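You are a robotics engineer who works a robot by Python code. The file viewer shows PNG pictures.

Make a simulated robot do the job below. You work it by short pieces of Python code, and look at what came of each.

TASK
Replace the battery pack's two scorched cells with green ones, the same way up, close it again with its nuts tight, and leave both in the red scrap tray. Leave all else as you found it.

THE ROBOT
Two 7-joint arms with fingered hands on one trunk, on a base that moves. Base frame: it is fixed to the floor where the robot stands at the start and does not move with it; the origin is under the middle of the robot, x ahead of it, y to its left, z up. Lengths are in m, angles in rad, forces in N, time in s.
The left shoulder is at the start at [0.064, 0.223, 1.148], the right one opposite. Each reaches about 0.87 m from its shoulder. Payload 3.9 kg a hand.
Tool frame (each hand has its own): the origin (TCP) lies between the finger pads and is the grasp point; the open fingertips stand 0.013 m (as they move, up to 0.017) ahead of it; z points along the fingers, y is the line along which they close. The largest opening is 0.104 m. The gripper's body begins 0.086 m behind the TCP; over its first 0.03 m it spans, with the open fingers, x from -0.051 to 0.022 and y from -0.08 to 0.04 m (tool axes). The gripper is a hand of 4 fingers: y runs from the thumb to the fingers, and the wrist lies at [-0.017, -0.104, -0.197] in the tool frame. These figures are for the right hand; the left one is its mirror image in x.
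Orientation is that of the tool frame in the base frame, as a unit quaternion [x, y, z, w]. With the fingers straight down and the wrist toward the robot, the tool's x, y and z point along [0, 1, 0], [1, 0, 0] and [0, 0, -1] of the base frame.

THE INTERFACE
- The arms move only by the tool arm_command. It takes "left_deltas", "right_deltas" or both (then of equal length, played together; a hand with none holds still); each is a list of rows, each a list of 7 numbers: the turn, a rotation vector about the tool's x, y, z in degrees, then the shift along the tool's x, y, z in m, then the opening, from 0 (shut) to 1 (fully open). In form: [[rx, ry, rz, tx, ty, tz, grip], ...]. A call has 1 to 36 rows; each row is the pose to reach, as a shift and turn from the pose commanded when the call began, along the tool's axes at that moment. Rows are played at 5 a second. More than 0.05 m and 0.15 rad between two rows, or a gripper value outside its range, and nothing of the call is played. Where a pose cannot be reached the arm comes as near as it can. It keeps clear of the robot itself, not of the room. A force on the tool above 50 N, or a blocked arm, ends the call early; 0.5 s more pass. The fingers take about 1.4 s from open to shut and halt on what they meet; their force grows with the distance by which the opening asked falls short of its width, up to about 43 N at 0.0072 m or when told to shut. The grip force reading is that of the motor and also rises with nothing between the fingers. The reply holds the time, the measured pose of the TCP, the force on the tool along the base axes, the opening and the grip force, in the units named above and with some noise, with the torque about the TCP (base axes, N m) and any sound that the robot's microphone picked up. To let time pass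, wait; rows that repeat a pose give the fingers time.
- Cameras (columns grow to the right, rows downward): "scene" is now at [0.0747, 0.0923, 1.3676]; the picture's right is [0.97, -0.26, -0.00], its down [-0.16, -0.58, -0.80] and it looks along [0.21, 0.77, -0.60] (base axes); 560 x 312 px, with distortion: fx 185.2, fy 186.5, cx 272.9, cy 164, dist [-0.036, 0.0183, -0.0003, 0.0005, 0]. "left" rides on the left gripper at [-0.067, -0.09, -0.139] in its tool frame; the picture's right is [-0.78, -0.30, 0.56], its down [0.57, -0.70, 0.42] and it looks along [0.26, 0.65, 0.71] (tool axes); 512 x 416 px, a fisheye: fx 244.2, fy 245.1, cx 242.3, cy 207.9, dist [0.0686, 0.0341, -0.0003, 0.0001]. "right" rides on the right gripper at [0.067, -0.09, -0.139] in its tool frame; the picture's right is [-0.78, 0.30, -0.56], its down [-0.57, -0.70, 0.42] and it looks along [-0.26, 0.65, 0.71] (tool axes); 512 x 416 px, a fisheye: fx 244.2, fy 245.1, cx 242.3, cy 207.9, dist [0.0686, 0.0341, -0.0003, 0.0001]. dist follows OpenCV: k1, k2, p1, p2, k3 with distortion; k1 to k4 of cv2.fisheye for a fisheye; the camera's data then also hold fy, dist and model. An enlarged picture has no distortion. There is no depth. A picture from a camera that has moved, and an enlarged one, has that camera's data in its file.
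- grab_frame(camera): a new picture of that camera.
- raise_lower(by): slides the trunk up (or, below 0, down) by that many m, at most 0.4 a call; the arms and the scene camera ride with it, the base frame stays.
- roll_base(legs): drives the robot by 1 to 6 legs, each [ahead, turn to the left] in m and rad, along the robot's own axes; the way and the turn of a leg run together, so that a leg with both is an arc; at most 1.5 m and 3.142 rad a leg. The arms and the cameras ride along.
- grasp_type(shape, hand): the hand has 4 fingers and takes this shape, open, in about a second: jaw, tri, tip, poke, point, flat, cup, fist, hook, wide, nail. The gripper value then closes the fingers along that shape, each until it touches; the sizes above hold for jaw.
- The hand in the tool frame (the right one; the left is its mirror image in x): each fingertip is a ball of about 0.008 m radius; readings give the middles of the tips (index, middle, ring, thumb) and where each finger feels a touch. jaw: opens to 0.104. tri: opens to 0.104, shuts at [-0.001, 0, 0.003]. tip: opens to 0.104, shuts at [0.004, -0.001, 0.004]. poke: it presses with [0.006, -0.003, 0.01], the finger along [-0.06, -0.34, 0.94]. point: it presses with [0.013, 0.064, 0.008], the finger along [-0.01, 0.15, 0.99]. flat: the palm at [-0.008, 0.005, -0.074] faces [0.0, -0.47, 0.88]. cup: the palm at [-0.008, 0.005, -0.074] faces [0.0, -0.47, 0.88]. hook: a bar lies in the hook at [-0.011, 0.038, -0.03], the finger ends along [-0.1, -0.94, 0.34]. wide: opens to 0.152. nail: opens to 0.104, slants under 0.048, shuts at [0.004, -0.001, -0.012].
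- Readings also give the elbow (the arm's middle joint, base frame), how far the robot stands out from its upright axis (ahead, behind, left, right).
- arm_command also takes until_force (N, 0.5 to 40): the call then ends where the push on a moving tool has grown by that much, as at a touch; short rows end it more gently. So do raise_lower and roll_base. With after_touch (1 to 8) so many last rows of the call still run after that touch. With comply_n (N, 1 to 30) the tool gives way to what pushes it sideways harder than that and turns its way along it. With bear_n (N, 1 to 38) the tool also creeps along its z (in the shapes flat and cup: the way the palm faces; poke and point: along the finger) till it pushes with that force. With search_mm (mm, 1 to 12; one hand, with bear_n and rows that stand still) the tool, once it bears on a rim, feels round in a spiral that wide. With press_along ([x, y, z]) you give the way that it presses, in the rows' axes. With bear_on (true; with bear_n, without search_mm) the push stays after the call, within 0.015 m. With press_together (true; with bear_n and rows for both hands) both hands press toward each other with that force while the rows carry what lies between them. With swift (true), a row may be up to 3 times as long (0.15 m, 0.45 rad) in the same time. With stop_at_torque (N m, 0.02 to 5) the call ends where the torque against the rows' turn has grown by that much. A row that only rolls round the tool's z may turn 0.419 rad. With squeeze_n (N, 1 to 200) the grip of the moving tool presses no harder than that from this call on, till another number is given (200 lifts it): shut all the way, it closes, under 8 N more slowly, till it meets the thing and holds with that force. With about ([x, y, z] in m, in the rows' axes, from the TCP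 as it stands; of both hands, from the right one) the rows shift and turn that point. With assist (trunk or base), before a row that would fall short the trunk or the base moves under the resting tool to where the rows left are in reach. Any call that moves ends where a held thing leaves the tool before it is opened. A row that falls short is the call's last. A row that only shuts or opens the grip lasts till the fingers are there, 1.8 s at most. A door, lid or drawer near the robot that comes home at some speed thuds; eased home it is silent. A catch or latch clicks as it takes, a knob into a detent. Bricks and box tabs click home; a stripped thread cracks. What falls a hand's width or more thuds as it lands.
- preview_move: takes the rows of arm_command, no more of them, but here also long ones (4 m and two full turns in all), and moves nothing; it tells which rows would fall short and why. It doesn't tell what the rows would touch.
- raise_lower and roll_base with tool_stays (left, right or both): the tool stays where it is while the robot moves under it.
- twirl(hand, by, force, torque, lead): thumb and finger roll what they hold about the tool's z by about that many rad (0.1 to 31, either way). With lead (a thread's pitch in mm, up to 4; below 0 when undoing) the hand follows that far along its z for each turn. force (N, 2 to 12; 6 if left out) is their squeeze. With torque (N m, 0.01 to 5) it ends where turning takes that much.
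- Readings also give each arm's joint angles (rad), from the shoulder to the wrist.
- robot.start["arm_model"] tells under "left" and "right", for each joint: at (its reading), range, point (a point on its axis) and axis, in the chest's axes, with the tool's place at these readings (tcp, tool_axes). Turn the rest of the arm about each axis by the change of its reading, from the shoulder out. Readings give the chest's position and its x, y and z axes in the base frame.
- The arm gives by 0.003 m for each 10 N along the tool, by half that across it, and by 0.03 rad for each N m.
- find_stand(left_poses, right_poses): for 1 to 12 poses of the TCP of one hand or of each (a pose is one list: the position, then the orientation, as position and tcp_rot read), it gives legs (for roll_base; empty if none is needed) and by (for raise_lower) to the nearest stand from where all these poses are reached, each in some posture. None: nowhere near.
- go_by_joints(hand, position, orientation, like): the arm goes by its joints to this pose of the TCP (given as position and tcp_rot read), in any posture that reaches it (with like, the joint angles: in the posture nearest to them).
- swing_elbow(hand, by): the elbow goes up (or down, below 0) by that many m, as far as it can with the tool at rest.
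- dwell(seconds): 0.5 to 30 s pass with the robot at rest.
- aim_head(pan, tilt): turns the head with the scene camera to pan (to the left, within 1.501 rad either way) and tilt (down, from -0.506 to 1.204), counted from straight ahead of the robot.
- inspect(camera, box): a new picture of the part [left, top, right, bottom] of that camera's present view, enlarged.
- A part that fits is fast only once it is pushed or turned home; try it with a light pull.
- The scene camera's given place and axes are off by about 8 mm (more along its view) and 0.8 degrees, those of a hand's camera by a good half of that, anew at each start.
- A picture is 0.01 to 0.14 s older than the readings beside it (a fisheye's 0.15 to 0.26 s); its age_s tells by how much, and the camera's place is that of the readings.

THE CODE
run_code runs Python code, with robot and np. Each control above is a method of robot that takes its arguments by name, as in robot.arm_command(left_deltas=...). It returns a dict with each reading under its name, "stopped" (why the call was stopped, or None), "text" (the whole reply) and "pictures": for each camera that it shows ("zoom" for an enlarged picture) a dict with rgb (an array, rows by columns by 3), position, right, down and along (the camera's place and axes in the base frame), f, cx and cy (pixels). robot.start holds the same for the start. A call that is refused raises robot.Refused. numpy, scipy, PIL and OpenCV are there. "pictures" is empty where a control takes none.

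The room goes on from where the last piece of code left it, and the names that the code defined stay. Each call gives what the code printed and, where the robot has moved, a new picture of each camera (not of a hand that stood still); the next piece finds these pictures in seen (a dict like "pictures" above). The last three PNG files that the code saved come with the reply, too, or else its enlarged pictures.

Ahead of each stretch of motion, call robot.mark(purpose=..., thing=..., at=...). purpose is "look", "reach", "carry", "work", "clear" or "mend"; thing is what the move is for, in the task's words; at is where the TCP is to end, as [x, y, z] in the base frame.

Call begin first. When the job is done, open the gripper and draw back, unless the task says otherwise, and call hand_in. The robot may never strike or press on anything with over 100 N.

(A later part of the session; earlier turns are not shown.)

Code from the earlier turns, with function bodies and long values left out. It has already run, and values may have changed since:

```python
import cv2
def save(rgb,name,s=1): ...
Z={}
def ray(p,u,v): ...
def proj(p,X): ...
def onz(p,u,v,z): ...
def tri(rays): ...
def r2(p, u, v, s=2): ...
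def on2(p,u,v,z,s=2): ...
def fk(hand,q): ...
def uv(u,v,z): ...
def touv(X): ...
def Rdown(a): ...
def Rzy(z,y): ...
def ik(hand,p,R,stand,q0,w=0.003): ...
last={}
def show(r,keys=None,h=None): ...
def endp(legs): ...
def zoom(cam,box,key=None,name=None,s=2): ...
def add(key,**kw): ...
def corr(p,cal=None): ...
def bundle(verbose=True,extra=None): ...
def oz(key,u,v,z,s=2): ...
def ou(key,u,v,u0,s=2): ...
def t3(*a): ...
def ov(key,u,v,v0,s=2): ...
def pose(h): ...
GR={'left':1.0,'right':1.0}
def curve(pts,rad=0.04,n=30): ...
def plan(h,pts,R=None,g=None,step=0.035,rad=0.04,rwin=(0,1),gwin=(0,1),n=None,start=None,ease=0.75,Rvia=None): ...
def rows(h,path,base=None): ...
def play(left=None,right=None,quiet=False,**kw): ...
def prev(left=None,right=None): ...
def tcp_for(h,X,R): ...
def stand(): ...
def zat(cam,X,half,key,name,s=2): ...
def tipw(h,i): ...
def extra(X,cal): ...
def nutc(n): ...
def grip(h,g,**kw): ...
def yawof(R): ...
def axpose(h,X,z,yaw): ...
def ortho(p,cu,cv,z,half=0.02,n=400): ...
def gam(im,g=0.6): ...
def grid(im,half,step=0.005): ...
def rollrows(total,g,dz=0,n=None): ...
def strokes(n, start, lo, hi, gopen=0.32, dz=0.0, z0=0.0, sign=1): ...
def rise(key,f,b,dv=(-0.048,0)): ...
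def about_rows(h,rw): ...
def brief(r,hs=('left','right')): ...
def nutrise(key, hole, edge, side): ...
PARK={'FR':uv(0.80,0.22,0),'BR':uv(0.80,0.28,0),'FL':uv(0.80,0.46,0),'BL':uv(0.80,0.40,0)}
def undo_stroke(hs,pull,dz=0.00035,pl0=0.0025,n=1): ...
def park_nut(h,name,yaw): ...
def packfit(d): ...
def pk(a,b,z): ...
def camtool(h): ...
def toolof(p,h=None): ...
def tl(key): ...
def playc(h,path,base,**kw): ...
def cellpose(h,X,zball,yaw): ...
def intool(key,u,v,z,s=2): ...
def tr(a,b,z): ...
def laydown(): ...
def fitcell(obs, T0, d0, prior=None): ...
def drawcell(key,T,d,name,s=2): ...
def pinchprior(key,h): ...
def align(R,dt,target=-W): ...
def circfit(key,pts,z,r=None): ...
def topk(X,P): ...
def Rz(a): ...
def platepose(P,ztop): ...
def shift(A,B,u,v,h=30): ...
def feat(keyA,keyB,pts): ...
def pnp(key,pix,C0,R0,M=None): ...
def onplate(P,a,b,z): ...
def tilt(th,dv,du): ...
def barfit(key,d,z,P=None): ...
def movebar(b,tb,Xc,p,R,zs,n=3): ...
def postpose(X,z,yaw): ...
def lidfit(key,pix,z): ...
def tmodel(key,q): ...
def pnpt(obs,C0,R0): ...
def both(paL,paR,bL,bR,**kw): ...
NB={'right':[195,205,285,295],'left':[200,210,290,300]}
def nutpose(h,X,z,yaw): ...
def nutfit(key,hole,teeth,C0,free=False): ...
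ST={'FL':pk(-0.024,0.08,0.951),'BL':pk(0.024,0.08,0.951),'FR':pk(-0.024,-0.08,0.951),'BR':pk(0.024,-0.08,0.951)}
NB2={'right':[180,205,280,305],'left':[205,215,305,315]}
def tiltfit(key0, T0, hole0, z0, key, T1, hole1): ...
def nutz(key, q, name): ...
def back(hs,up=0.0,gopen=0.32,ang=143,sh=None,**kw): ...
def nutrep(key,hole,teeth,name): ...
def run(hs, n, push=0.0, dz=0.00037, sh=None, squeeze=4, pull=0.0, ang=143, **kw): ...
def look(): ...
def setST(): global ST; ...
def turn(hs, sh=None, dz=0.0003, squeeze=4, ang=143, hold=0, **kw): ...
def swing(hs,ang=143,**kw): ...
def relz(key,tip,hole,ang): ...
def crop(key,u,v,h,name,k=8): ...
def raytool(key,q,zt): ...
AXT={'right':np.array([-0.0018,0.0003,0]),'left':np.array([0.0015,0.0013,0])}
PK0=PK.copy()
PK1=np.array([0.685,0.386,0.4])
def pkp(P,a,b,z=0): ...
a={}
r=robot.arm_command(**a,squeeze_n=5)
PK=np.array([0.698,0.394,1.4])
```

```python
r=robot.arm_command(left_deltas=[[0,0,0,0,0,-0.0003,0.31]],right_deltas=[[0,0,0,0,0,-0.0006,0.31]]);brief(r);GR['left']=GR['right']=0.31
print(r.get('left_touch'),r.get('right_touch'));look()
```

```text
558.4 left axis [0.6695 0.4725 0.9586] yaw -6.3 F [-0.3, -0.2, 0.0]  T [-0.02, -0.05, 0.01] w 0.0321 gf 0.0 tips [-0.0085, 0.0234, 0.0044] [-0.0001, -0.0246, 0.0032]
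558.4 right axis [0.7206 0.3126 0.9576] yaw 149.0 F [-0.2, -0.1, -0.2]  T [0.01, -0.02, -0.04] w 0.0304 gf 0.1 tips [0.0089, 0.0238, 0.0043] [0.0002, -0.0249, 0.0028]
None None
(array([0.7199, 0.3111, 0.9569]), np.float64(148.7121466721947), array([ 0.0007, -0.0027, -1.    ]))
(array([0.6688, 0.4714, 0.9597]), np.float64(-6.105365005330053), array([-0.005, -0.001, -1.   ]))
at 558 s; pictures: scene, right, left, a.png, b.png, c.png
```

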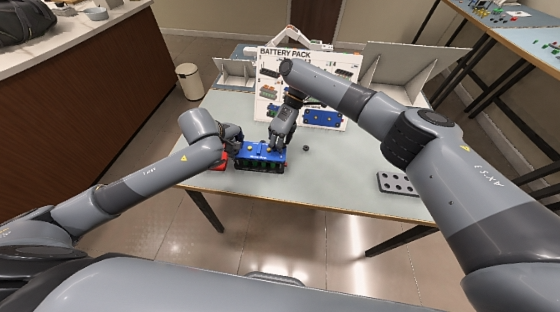

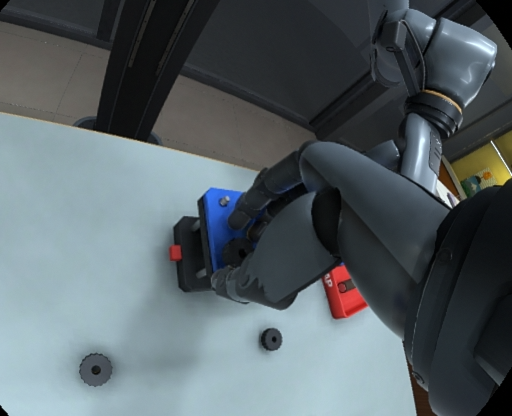

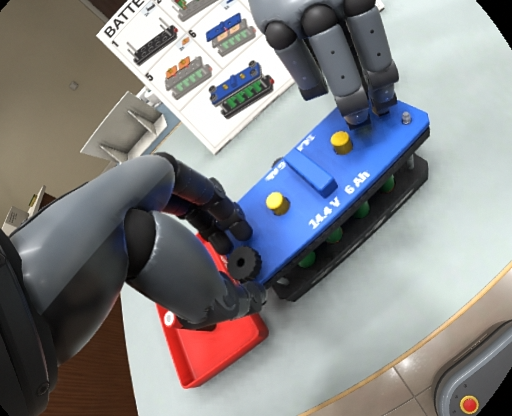

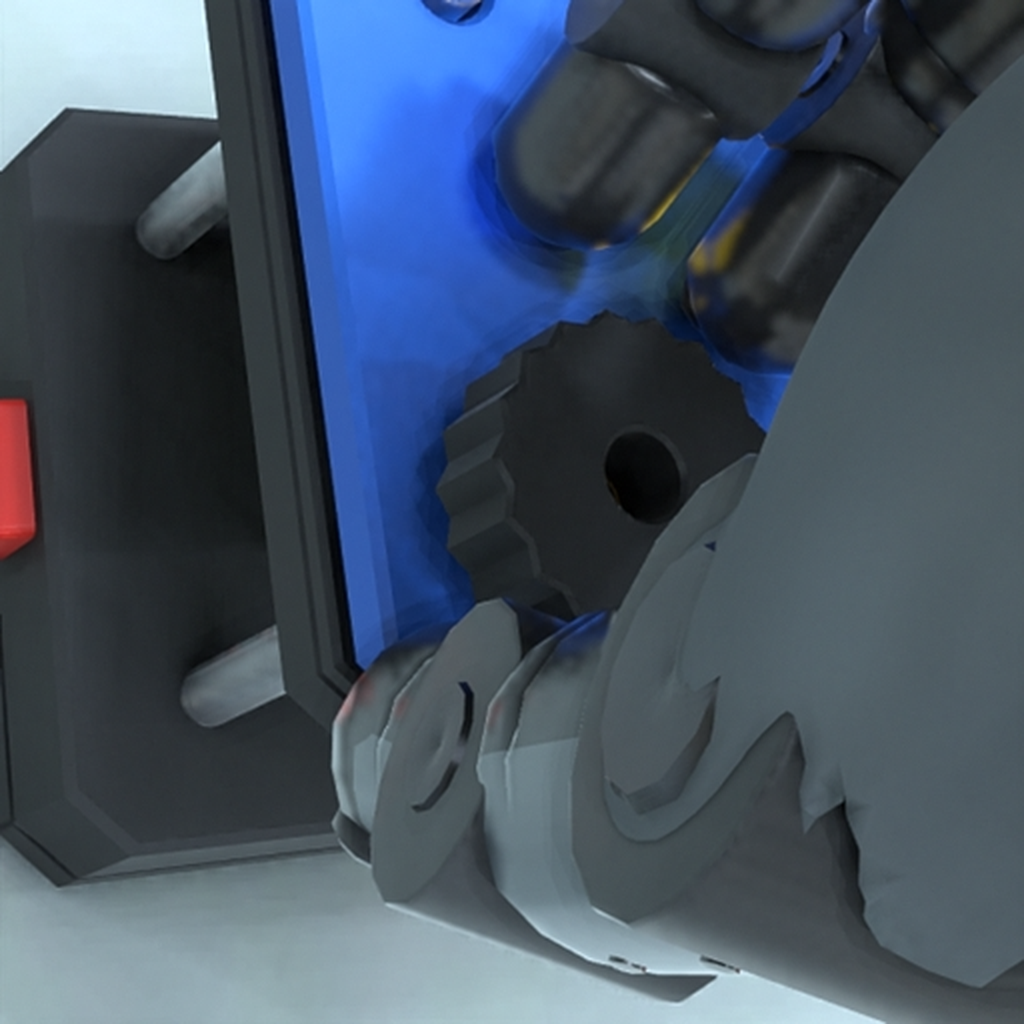

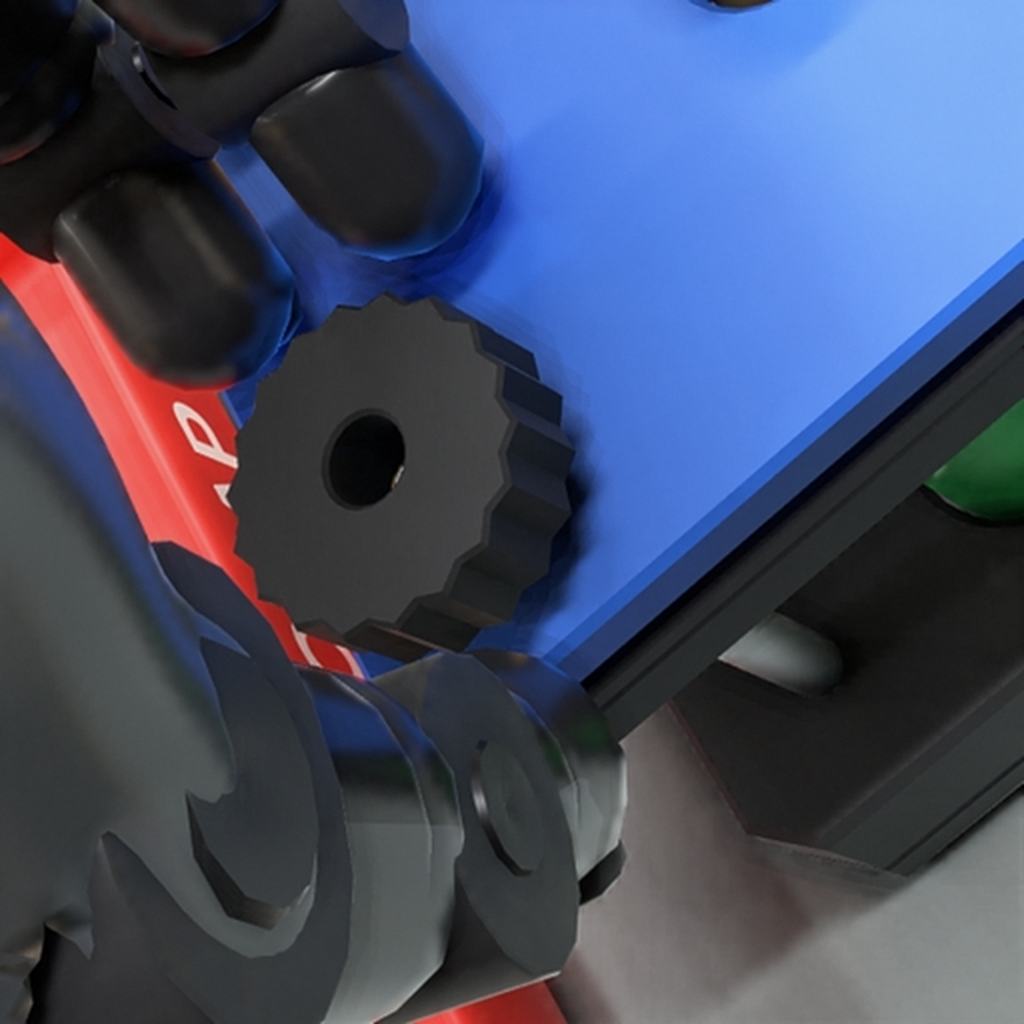

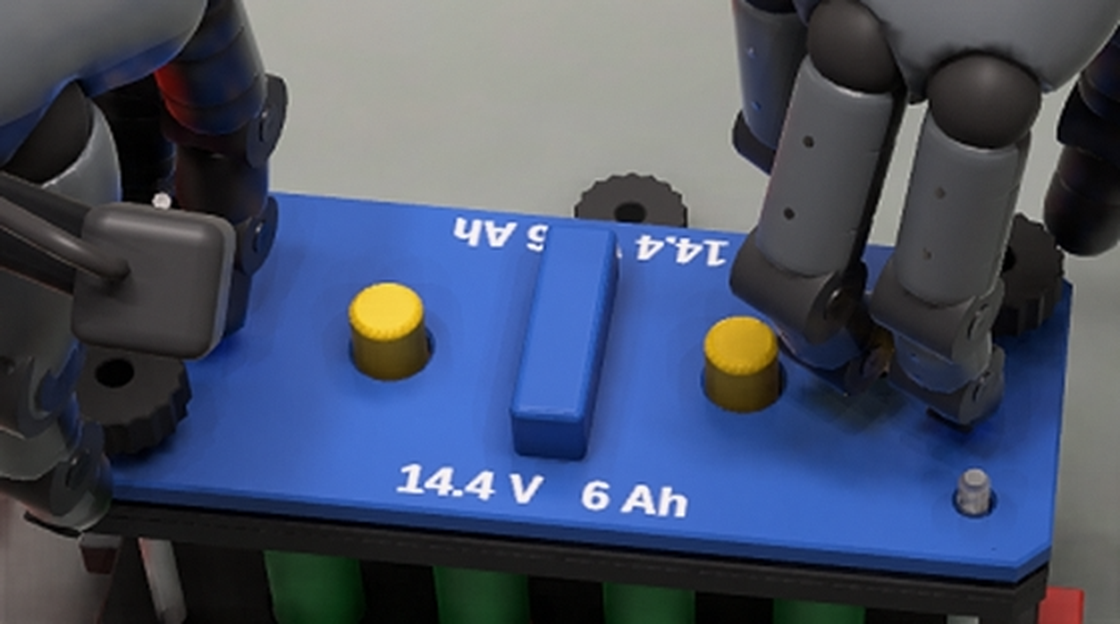

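```python
WANT={'right':np.array([-0.0018,-0.0005]),'left':np.array([0.0018,0.0015])}
nR=raytool('t2',(645,474),-0.0007);nL=raytool('t1',(364,458),0.001);print(nR,nL)
sh={'right':np.r_[nR[:2]-WANT['right'],-0.0007],'left':np.r_[nL[:2]-WANT['left'],0.0008]};print(sh)
DRIFT={'right':uv(0,0.0004,0),'left':uv(0,0,0)}
robot.mark(purpose='work',thing='nuts',at=list(pose('right')[0]))
r=turn(['left','right'],sh=sh,dz=0.0002,squeeze=5,stop_at_torque=0.1)
look()
```

```text
[-0.003  -0.0025 -0.0007] [ 0.0007 -0.0003  0.001 ]
{'right': array([-0.0012, -0.002 , -0.0007]), 'left': array([-0.0011, -0.0018,  0.0008])}
561.1 left axis [0.6687 0.4716 0.9574] yaw -68.4 F [1.9, -1.9, 0.6]  T [0.03, 0.0, 0.03] w 0.0178 gf 5.3 tips [-0.0079, 0.0185, 0.0043] [0.0007, -0.0171, 0.0037]
561.1 right axis [0.72   0.3154 0.9585] yaw 86.3 F [-2.9, 1.8, -0.4]  T [0.0, -0.02, 0.03] w 0.0142 gf 5.3 tips [0.008, 0.0111, 0.0041] [0.0008, -0.0165, 0.0031]
STOPPED stopped in row 5 (right hand): the torque grew by the amount asked; the commanded pose is now the measured one
{'left': 5.163888888888889, 'right': 5.163888888888889} [[[-0.0069, 0.0128, 0.0037], [0.0072, 0.0104, 0.0042], None, [-0.0021, -0.0109, 0.0028]], [[0.0023, 0.0049, 0.0029], [-0.0112, 0.0116, 0.0049], None, [-0.0033, -0.0121, 0.0027]]]
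(array([0.719 , 0.3158, 0.9581]), np.float64(86.32100703567303), array([-0.0065,  0.0021, -1.    ]))
(array([0.6667, 0.4723, 0.958 ]), np.float64(-68.38938784129424), array([ 0.0007, -0.0025, -1.    ]))
at 561 s; pictures: scene, right, left, a.png, b.png, c.png
```

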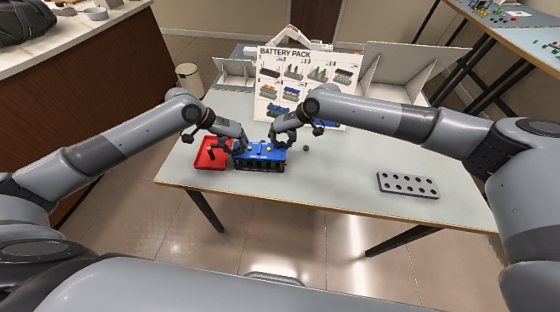

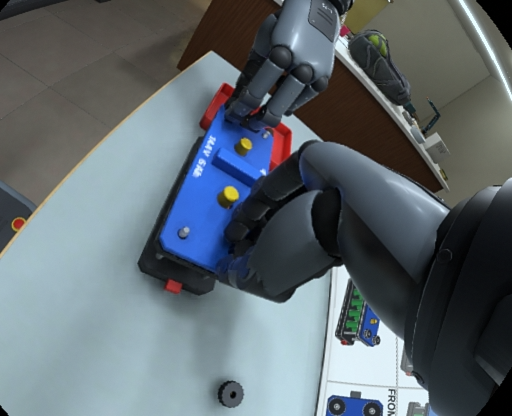

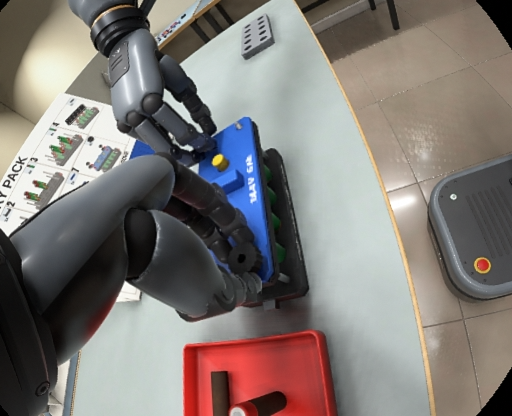

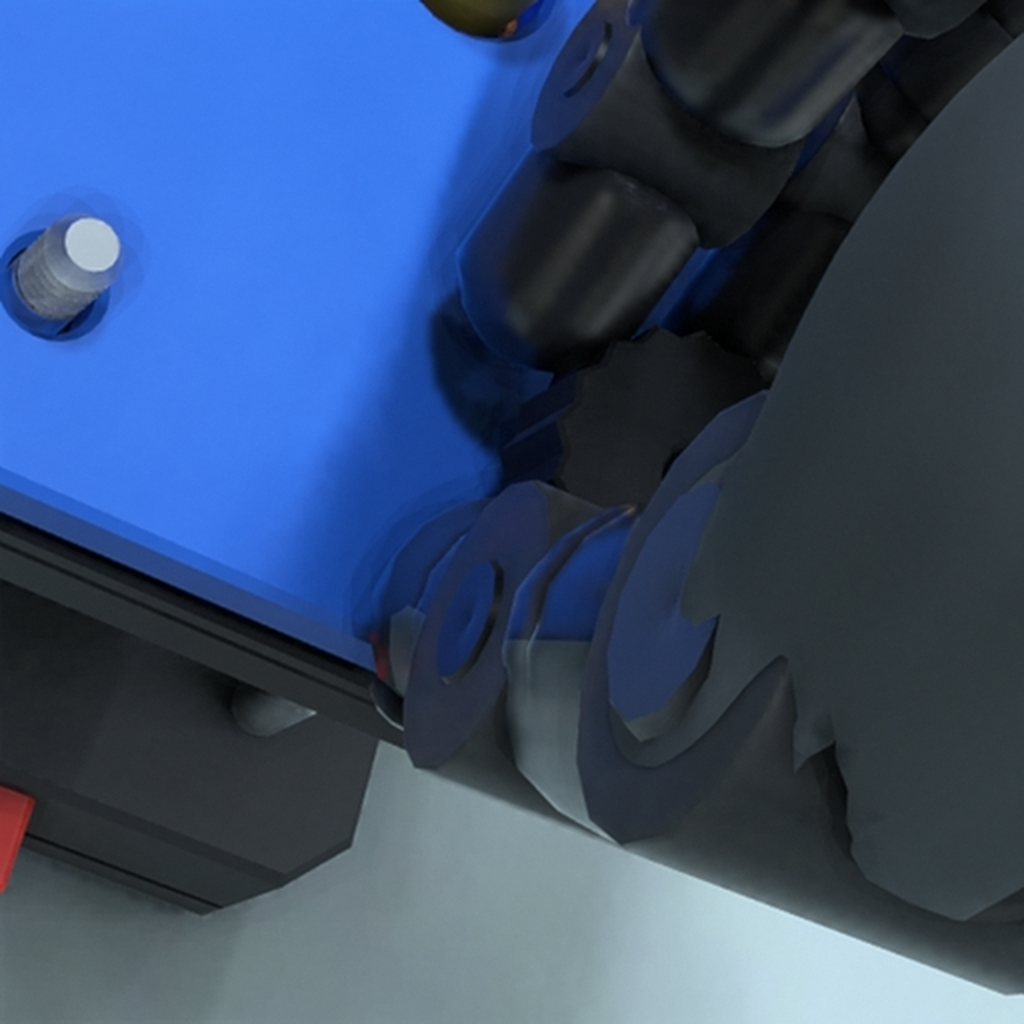

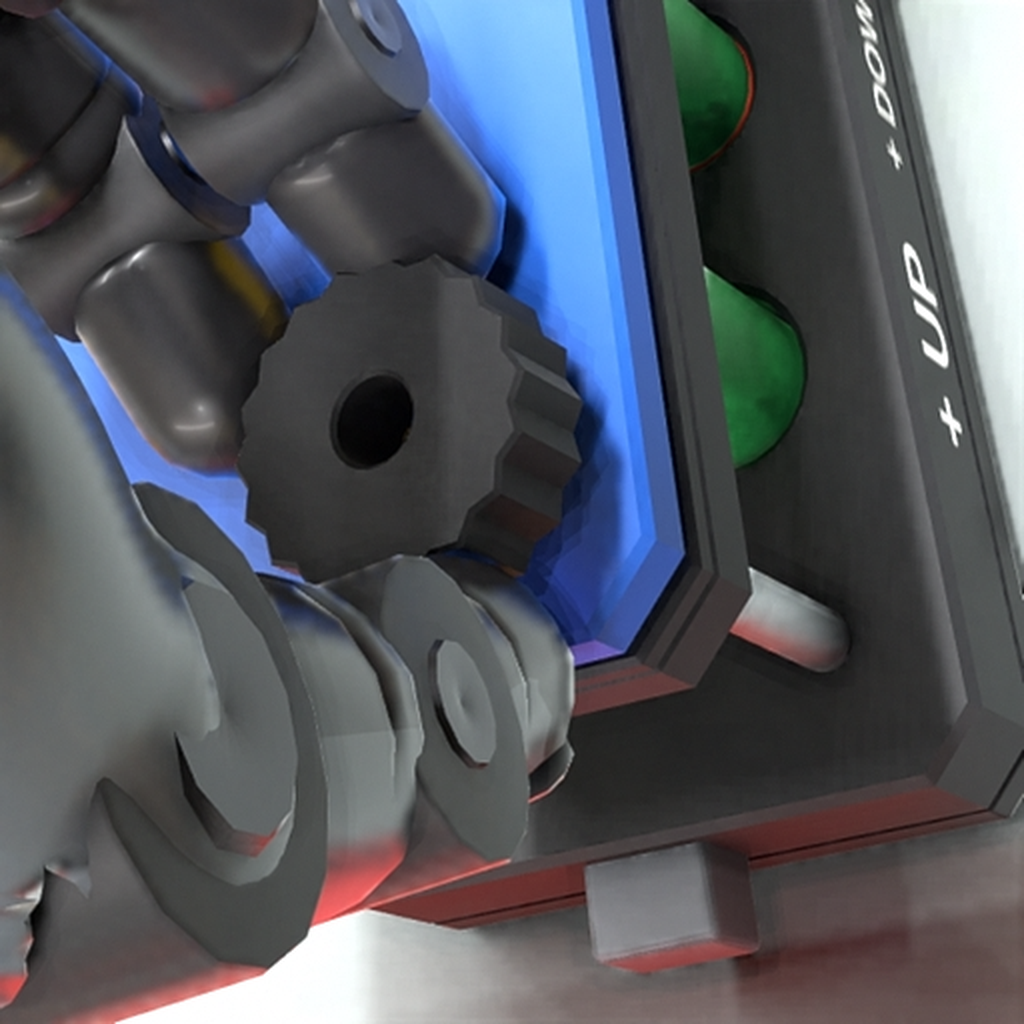

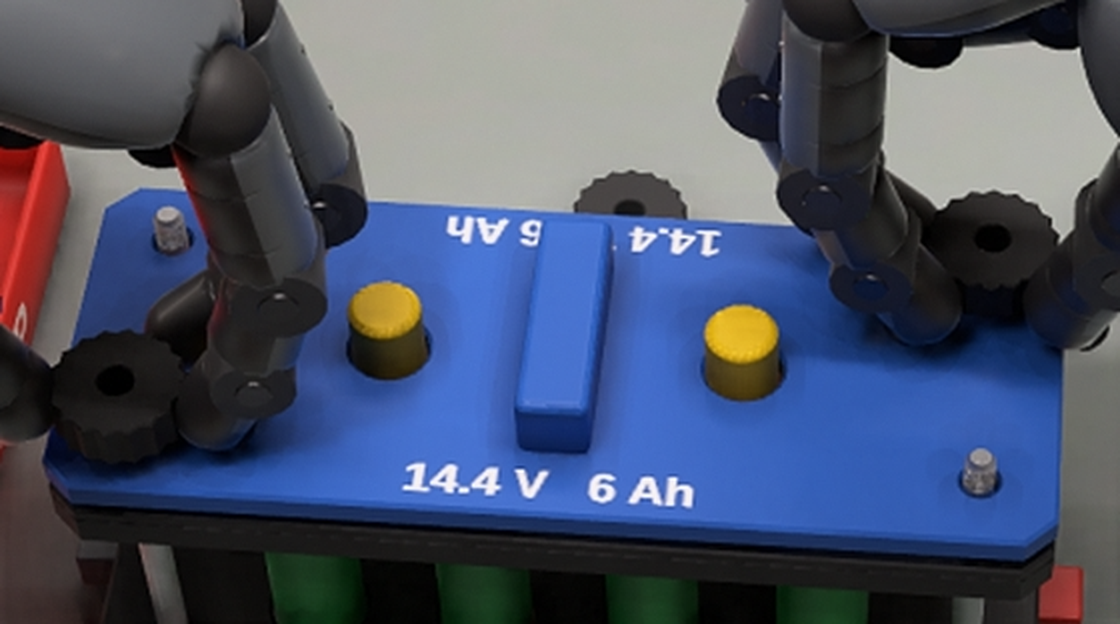

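```python
PKn,e=packfit({'FR':oz('t4',981,456,0.951),'BL':oz('t4',168,214,0.951)});print(PKn,e);PK=PKn;setST()
print('scene',nutz('t4',(114,380),'FL'),nutz('t4',(992,236),'BR'))
ims=[cv2.resize(gam(np.asarray(Z[k]['rgb']).astype(np.uint8),0.7),(400,400)) for k in['r1','l1','r2','r3','r5','m0','m1','m2','m3','hR1','hR2','tmp']]
save(np.vstack([np.hstack(ims[i:i+4]) for i in(0,4,8)]),'a.png')
ims=[cv2.resize(gam(np.asarray(Z[k]['rgb']).astype(np.uint8),0.8),(560,312)) for k in['s1','s2','s3','s4','sA','tmp2']]
save(np.vstack([np.hstack(ims[i:i+2]) for i in(0,2,4)]),'b.png')
```

```text
[0.6962 0.3919 5.2147] 0.20926793781111952
scene (np.float64(0.9585), np.float64(0.46)) (np.float64(0.9584), np.float64(0.18))
at 561 s; pictures: a.png, b.png
```

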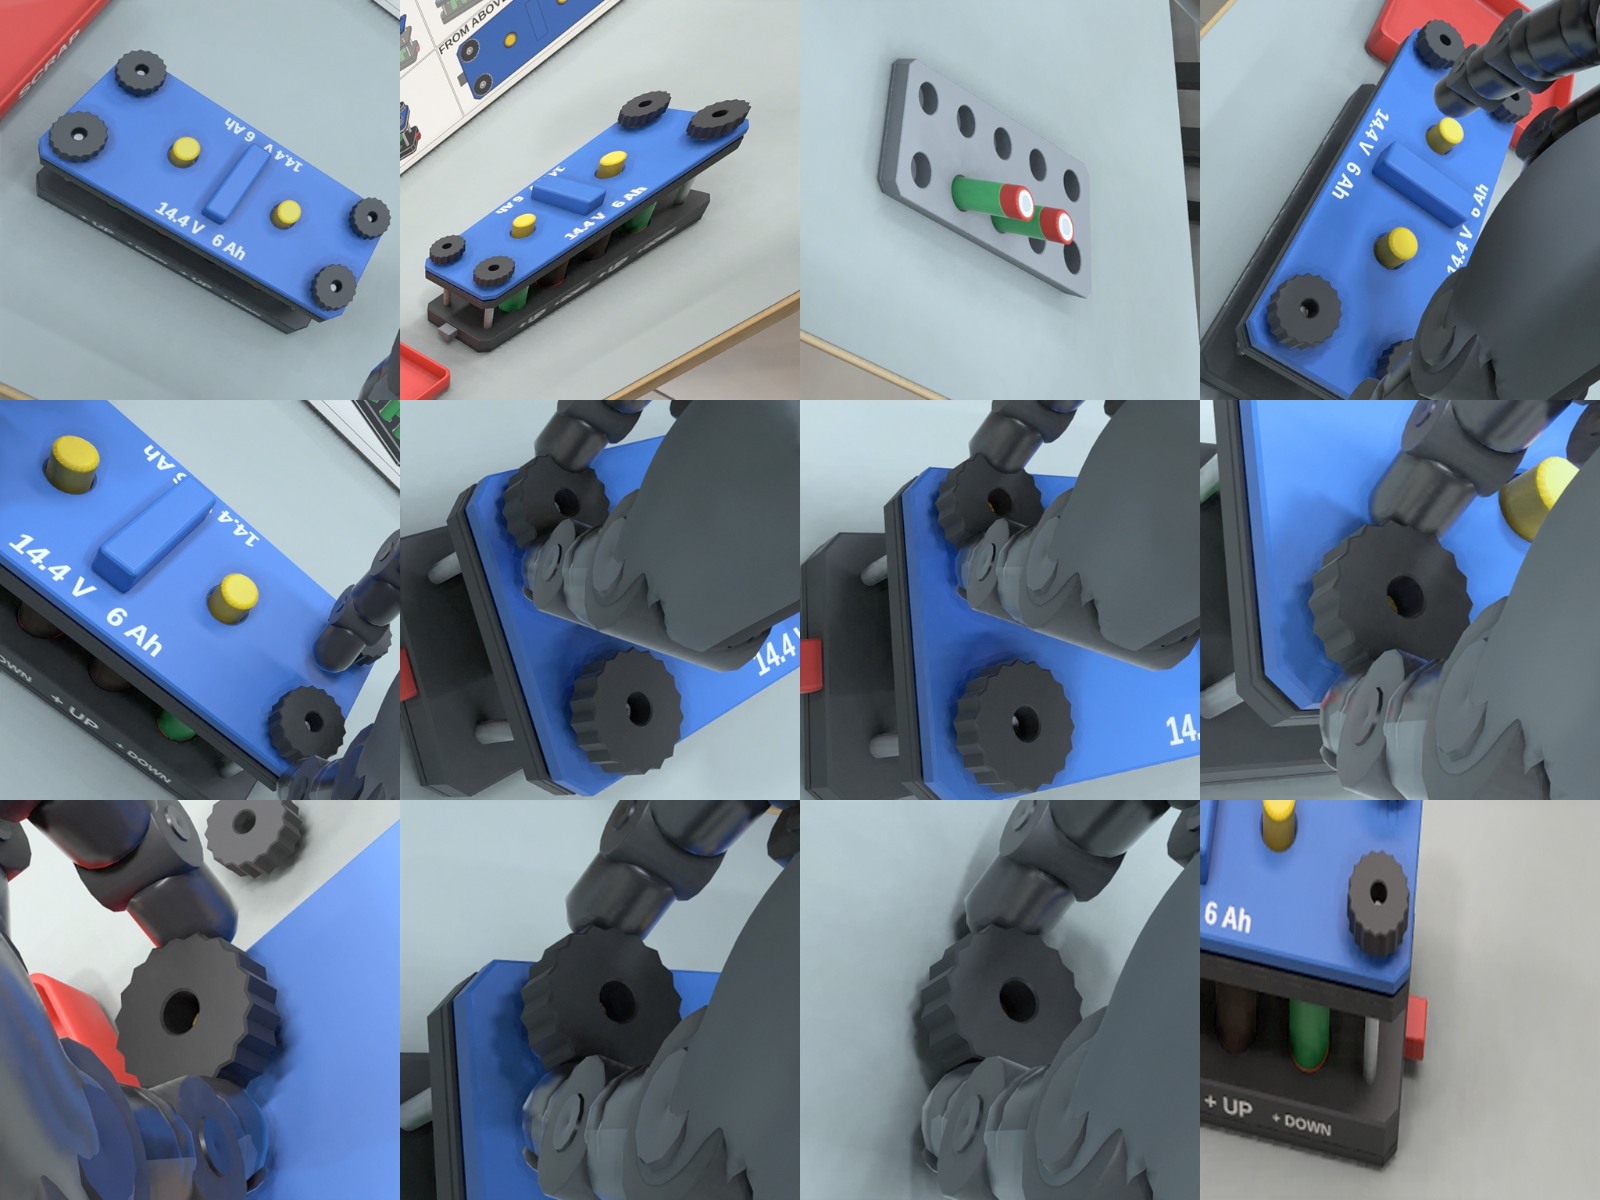

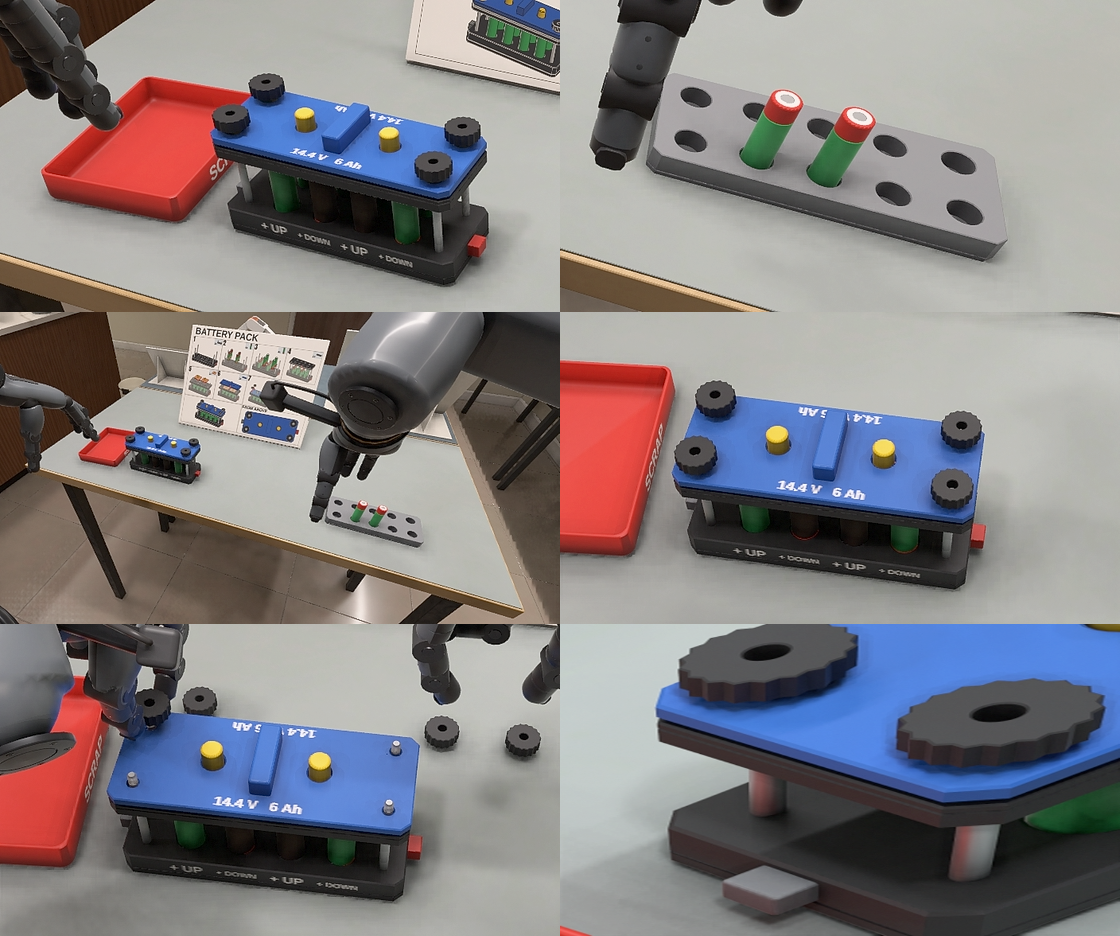

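```python
import inspect as _i
print(ST, PARK, AXT, WANT, DRIFT, NB, NB2, GR)
look()
```

```text
{'FL': array([0.5749, 0.5762, 0.951 ]), 'BL': array([0.6213, 0.5887, 0.951 ]), 'FR': array([0.6165, 0.4217, 0.951 ]), 'BR': array([0.6628, 0.4342, 0.951 ])} {'FR': array([0.7498, 0.3544, 0.8727]), 'BR': array([0.7407, 0.4134, 0.873 ]), 'FL': array([0.7079, 0.5937, 0.8733]), 'BL': array([0.7199, 0.5332, 0.8727])} {'right': array([-0.0018,  0.0003,  0.    ]), 'left': array([0.0015, 0.0013, 0.    ])} {'right': array([-0.0018, -0.0005]), 'left': array([0.0018, 0.0015])} {'right': array([-0.0001,  0.0004,  0.    ]), 'left': array([0., 0., 0.])} {'right': [195, 205, 285, 295], 'left': [200, 210, 290, 300]} {'right': [180, 205, 280, 305], 'left': [205, 215, 305, 315]} {'left': 0, 'right': 0}
(array([0.719 , 0.3158, 0.9581]), np.float64(86.32100703567303), array([-0.0065,  0.0021, -1.    ]))
(array([0.6667, 0.4723, 0.958 ]), np.float64(-68.38938784129424), array([ 0.0007, -0.0025, -1.    ]))
at 561 s; pictures: a.png, b.png, c.png
```

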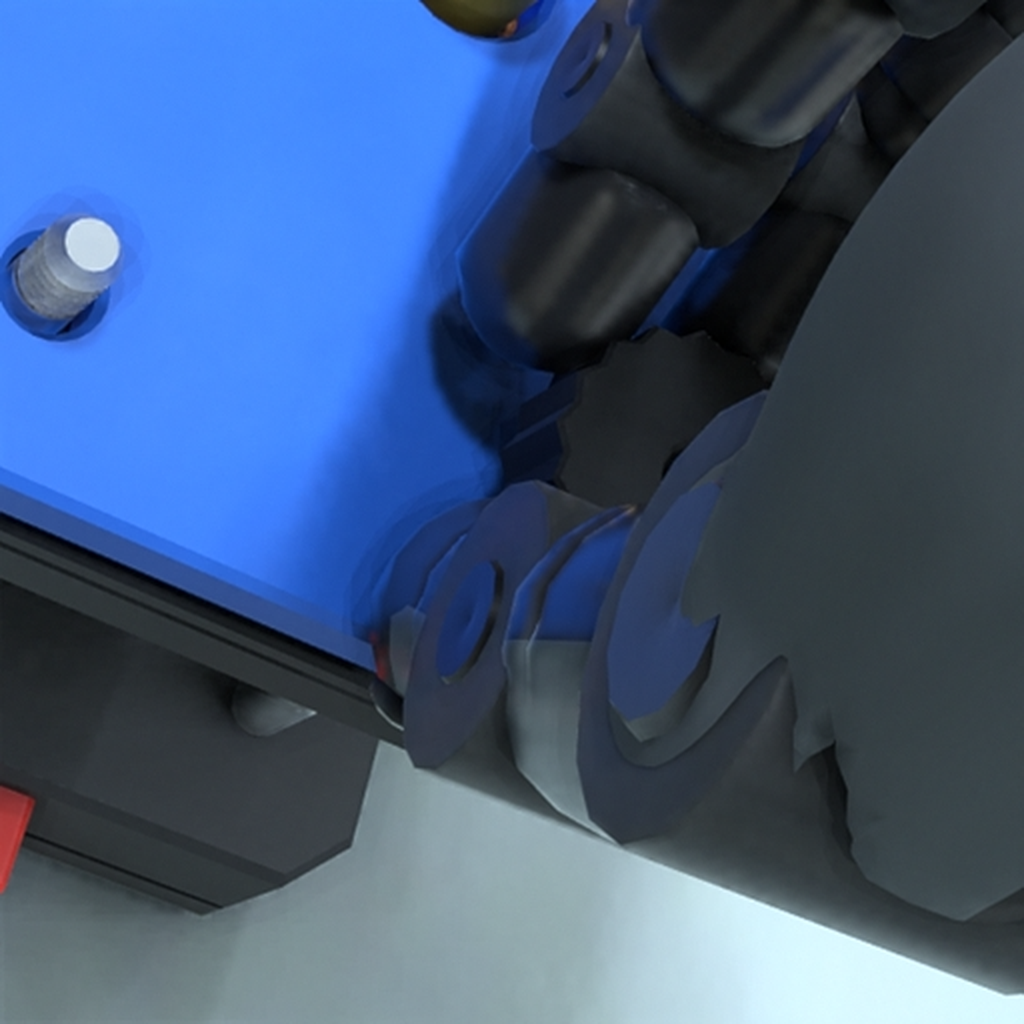

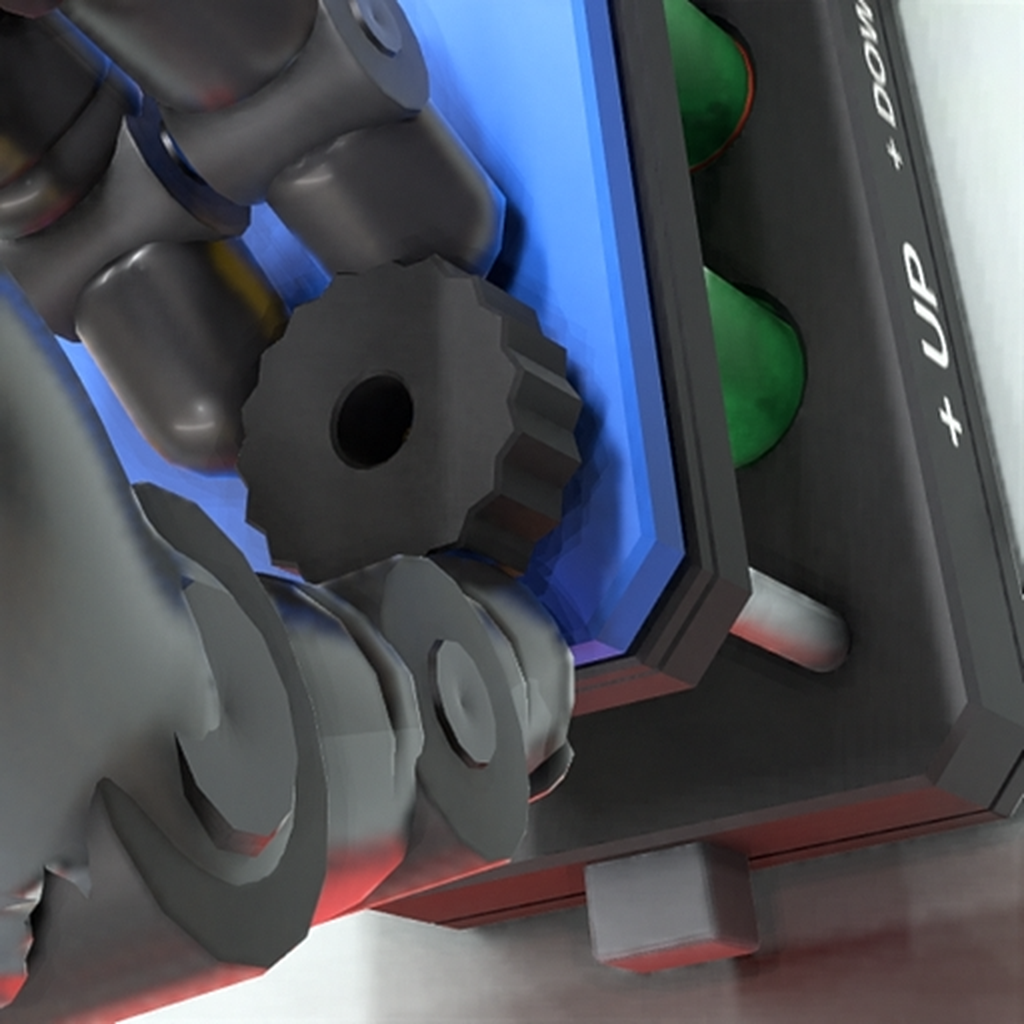

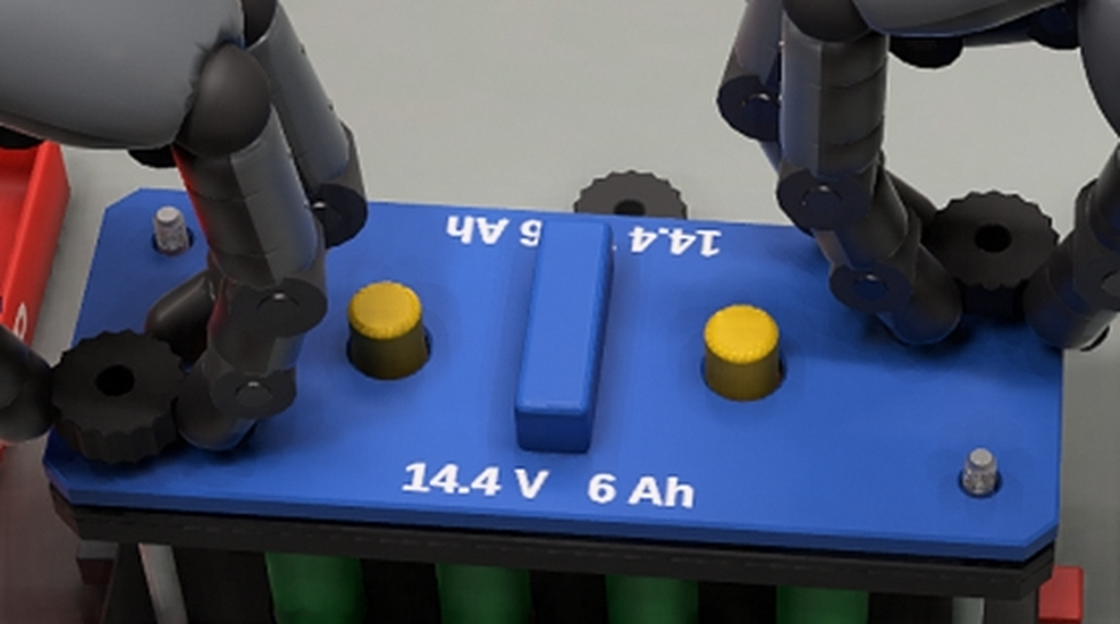

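```python
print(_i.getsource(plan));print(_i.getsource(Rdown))
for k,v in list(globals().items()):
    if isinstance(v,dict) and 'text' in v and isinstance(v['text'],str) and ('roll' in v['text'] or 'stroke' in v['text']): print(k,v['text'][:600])
print({k:last[k] for k in last if 'joint' in k or 'finger' in k})
print([ (j['range']) for j in robot.start['arm_model']['right']['joints']] if 'joints' in robot.start['arm_model']['right'] else robot.start['arm_model']['right'].keys())
zat('scene',uv(0.7997,0.31,0.8735),45,'p4','c.png')
zat('left',uv(0.7997,0.400,0.8735),60,'p1','b.png')
zat('right',uv(0.7996,0.2193,0.8735),60,'p2','a.png')
```

```text
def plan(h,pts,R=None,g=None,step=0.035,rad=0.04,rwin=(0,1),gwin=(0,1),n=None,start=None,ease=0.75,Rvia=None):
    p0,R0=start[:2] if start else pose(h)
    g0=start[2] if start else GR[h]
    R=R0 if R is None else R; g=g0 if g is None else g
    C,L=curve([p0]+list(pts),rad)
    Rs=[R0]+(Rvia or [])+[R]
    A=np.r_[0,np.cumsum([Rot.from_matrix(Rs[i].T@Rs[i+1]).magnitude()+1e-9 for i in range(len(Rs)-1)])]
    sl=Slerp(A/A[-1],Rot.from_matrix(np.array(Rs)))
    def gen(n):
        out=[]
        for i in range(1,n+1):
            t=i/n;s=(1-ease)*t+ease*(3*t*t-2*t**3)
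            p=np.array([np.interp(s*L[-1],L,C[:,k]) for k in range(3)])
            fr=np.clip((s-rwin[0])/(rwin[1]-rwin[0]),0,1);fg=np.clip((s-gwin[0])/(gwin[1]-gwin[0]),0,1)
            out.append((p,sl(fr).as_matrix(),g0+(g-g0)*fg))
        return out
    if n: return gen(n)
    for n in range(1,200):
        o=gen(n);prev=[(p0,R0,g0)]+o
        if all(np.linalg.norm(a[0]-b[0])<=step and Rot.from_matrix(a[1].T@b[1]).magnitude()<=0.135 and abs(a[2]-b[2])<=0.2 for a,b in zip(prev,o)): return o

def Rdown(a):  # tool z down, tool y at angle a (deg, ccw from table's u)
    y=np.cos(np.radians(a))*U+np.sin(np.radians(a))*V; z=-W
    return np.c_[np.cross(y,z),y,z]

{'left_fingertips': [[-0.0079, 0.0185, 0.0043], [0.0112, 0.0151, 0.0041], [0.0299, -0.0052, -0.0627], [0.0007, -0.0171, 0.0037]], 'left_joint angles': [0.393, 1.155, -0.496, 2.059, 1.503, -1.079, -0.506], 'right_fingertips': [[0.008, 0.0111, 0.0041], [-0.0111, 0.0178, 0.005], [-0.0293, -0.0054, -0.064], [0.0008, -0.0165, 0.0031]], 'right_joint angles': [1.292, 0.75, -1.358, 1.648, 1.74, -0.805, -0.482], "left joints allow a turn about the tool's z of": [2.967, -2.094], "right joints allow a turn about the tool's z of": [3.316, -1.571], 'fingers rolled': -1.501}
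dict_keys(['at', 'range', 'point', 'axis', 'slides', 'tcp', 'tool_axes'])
at 561 s; pictures: c.png, b.png, a.png
```

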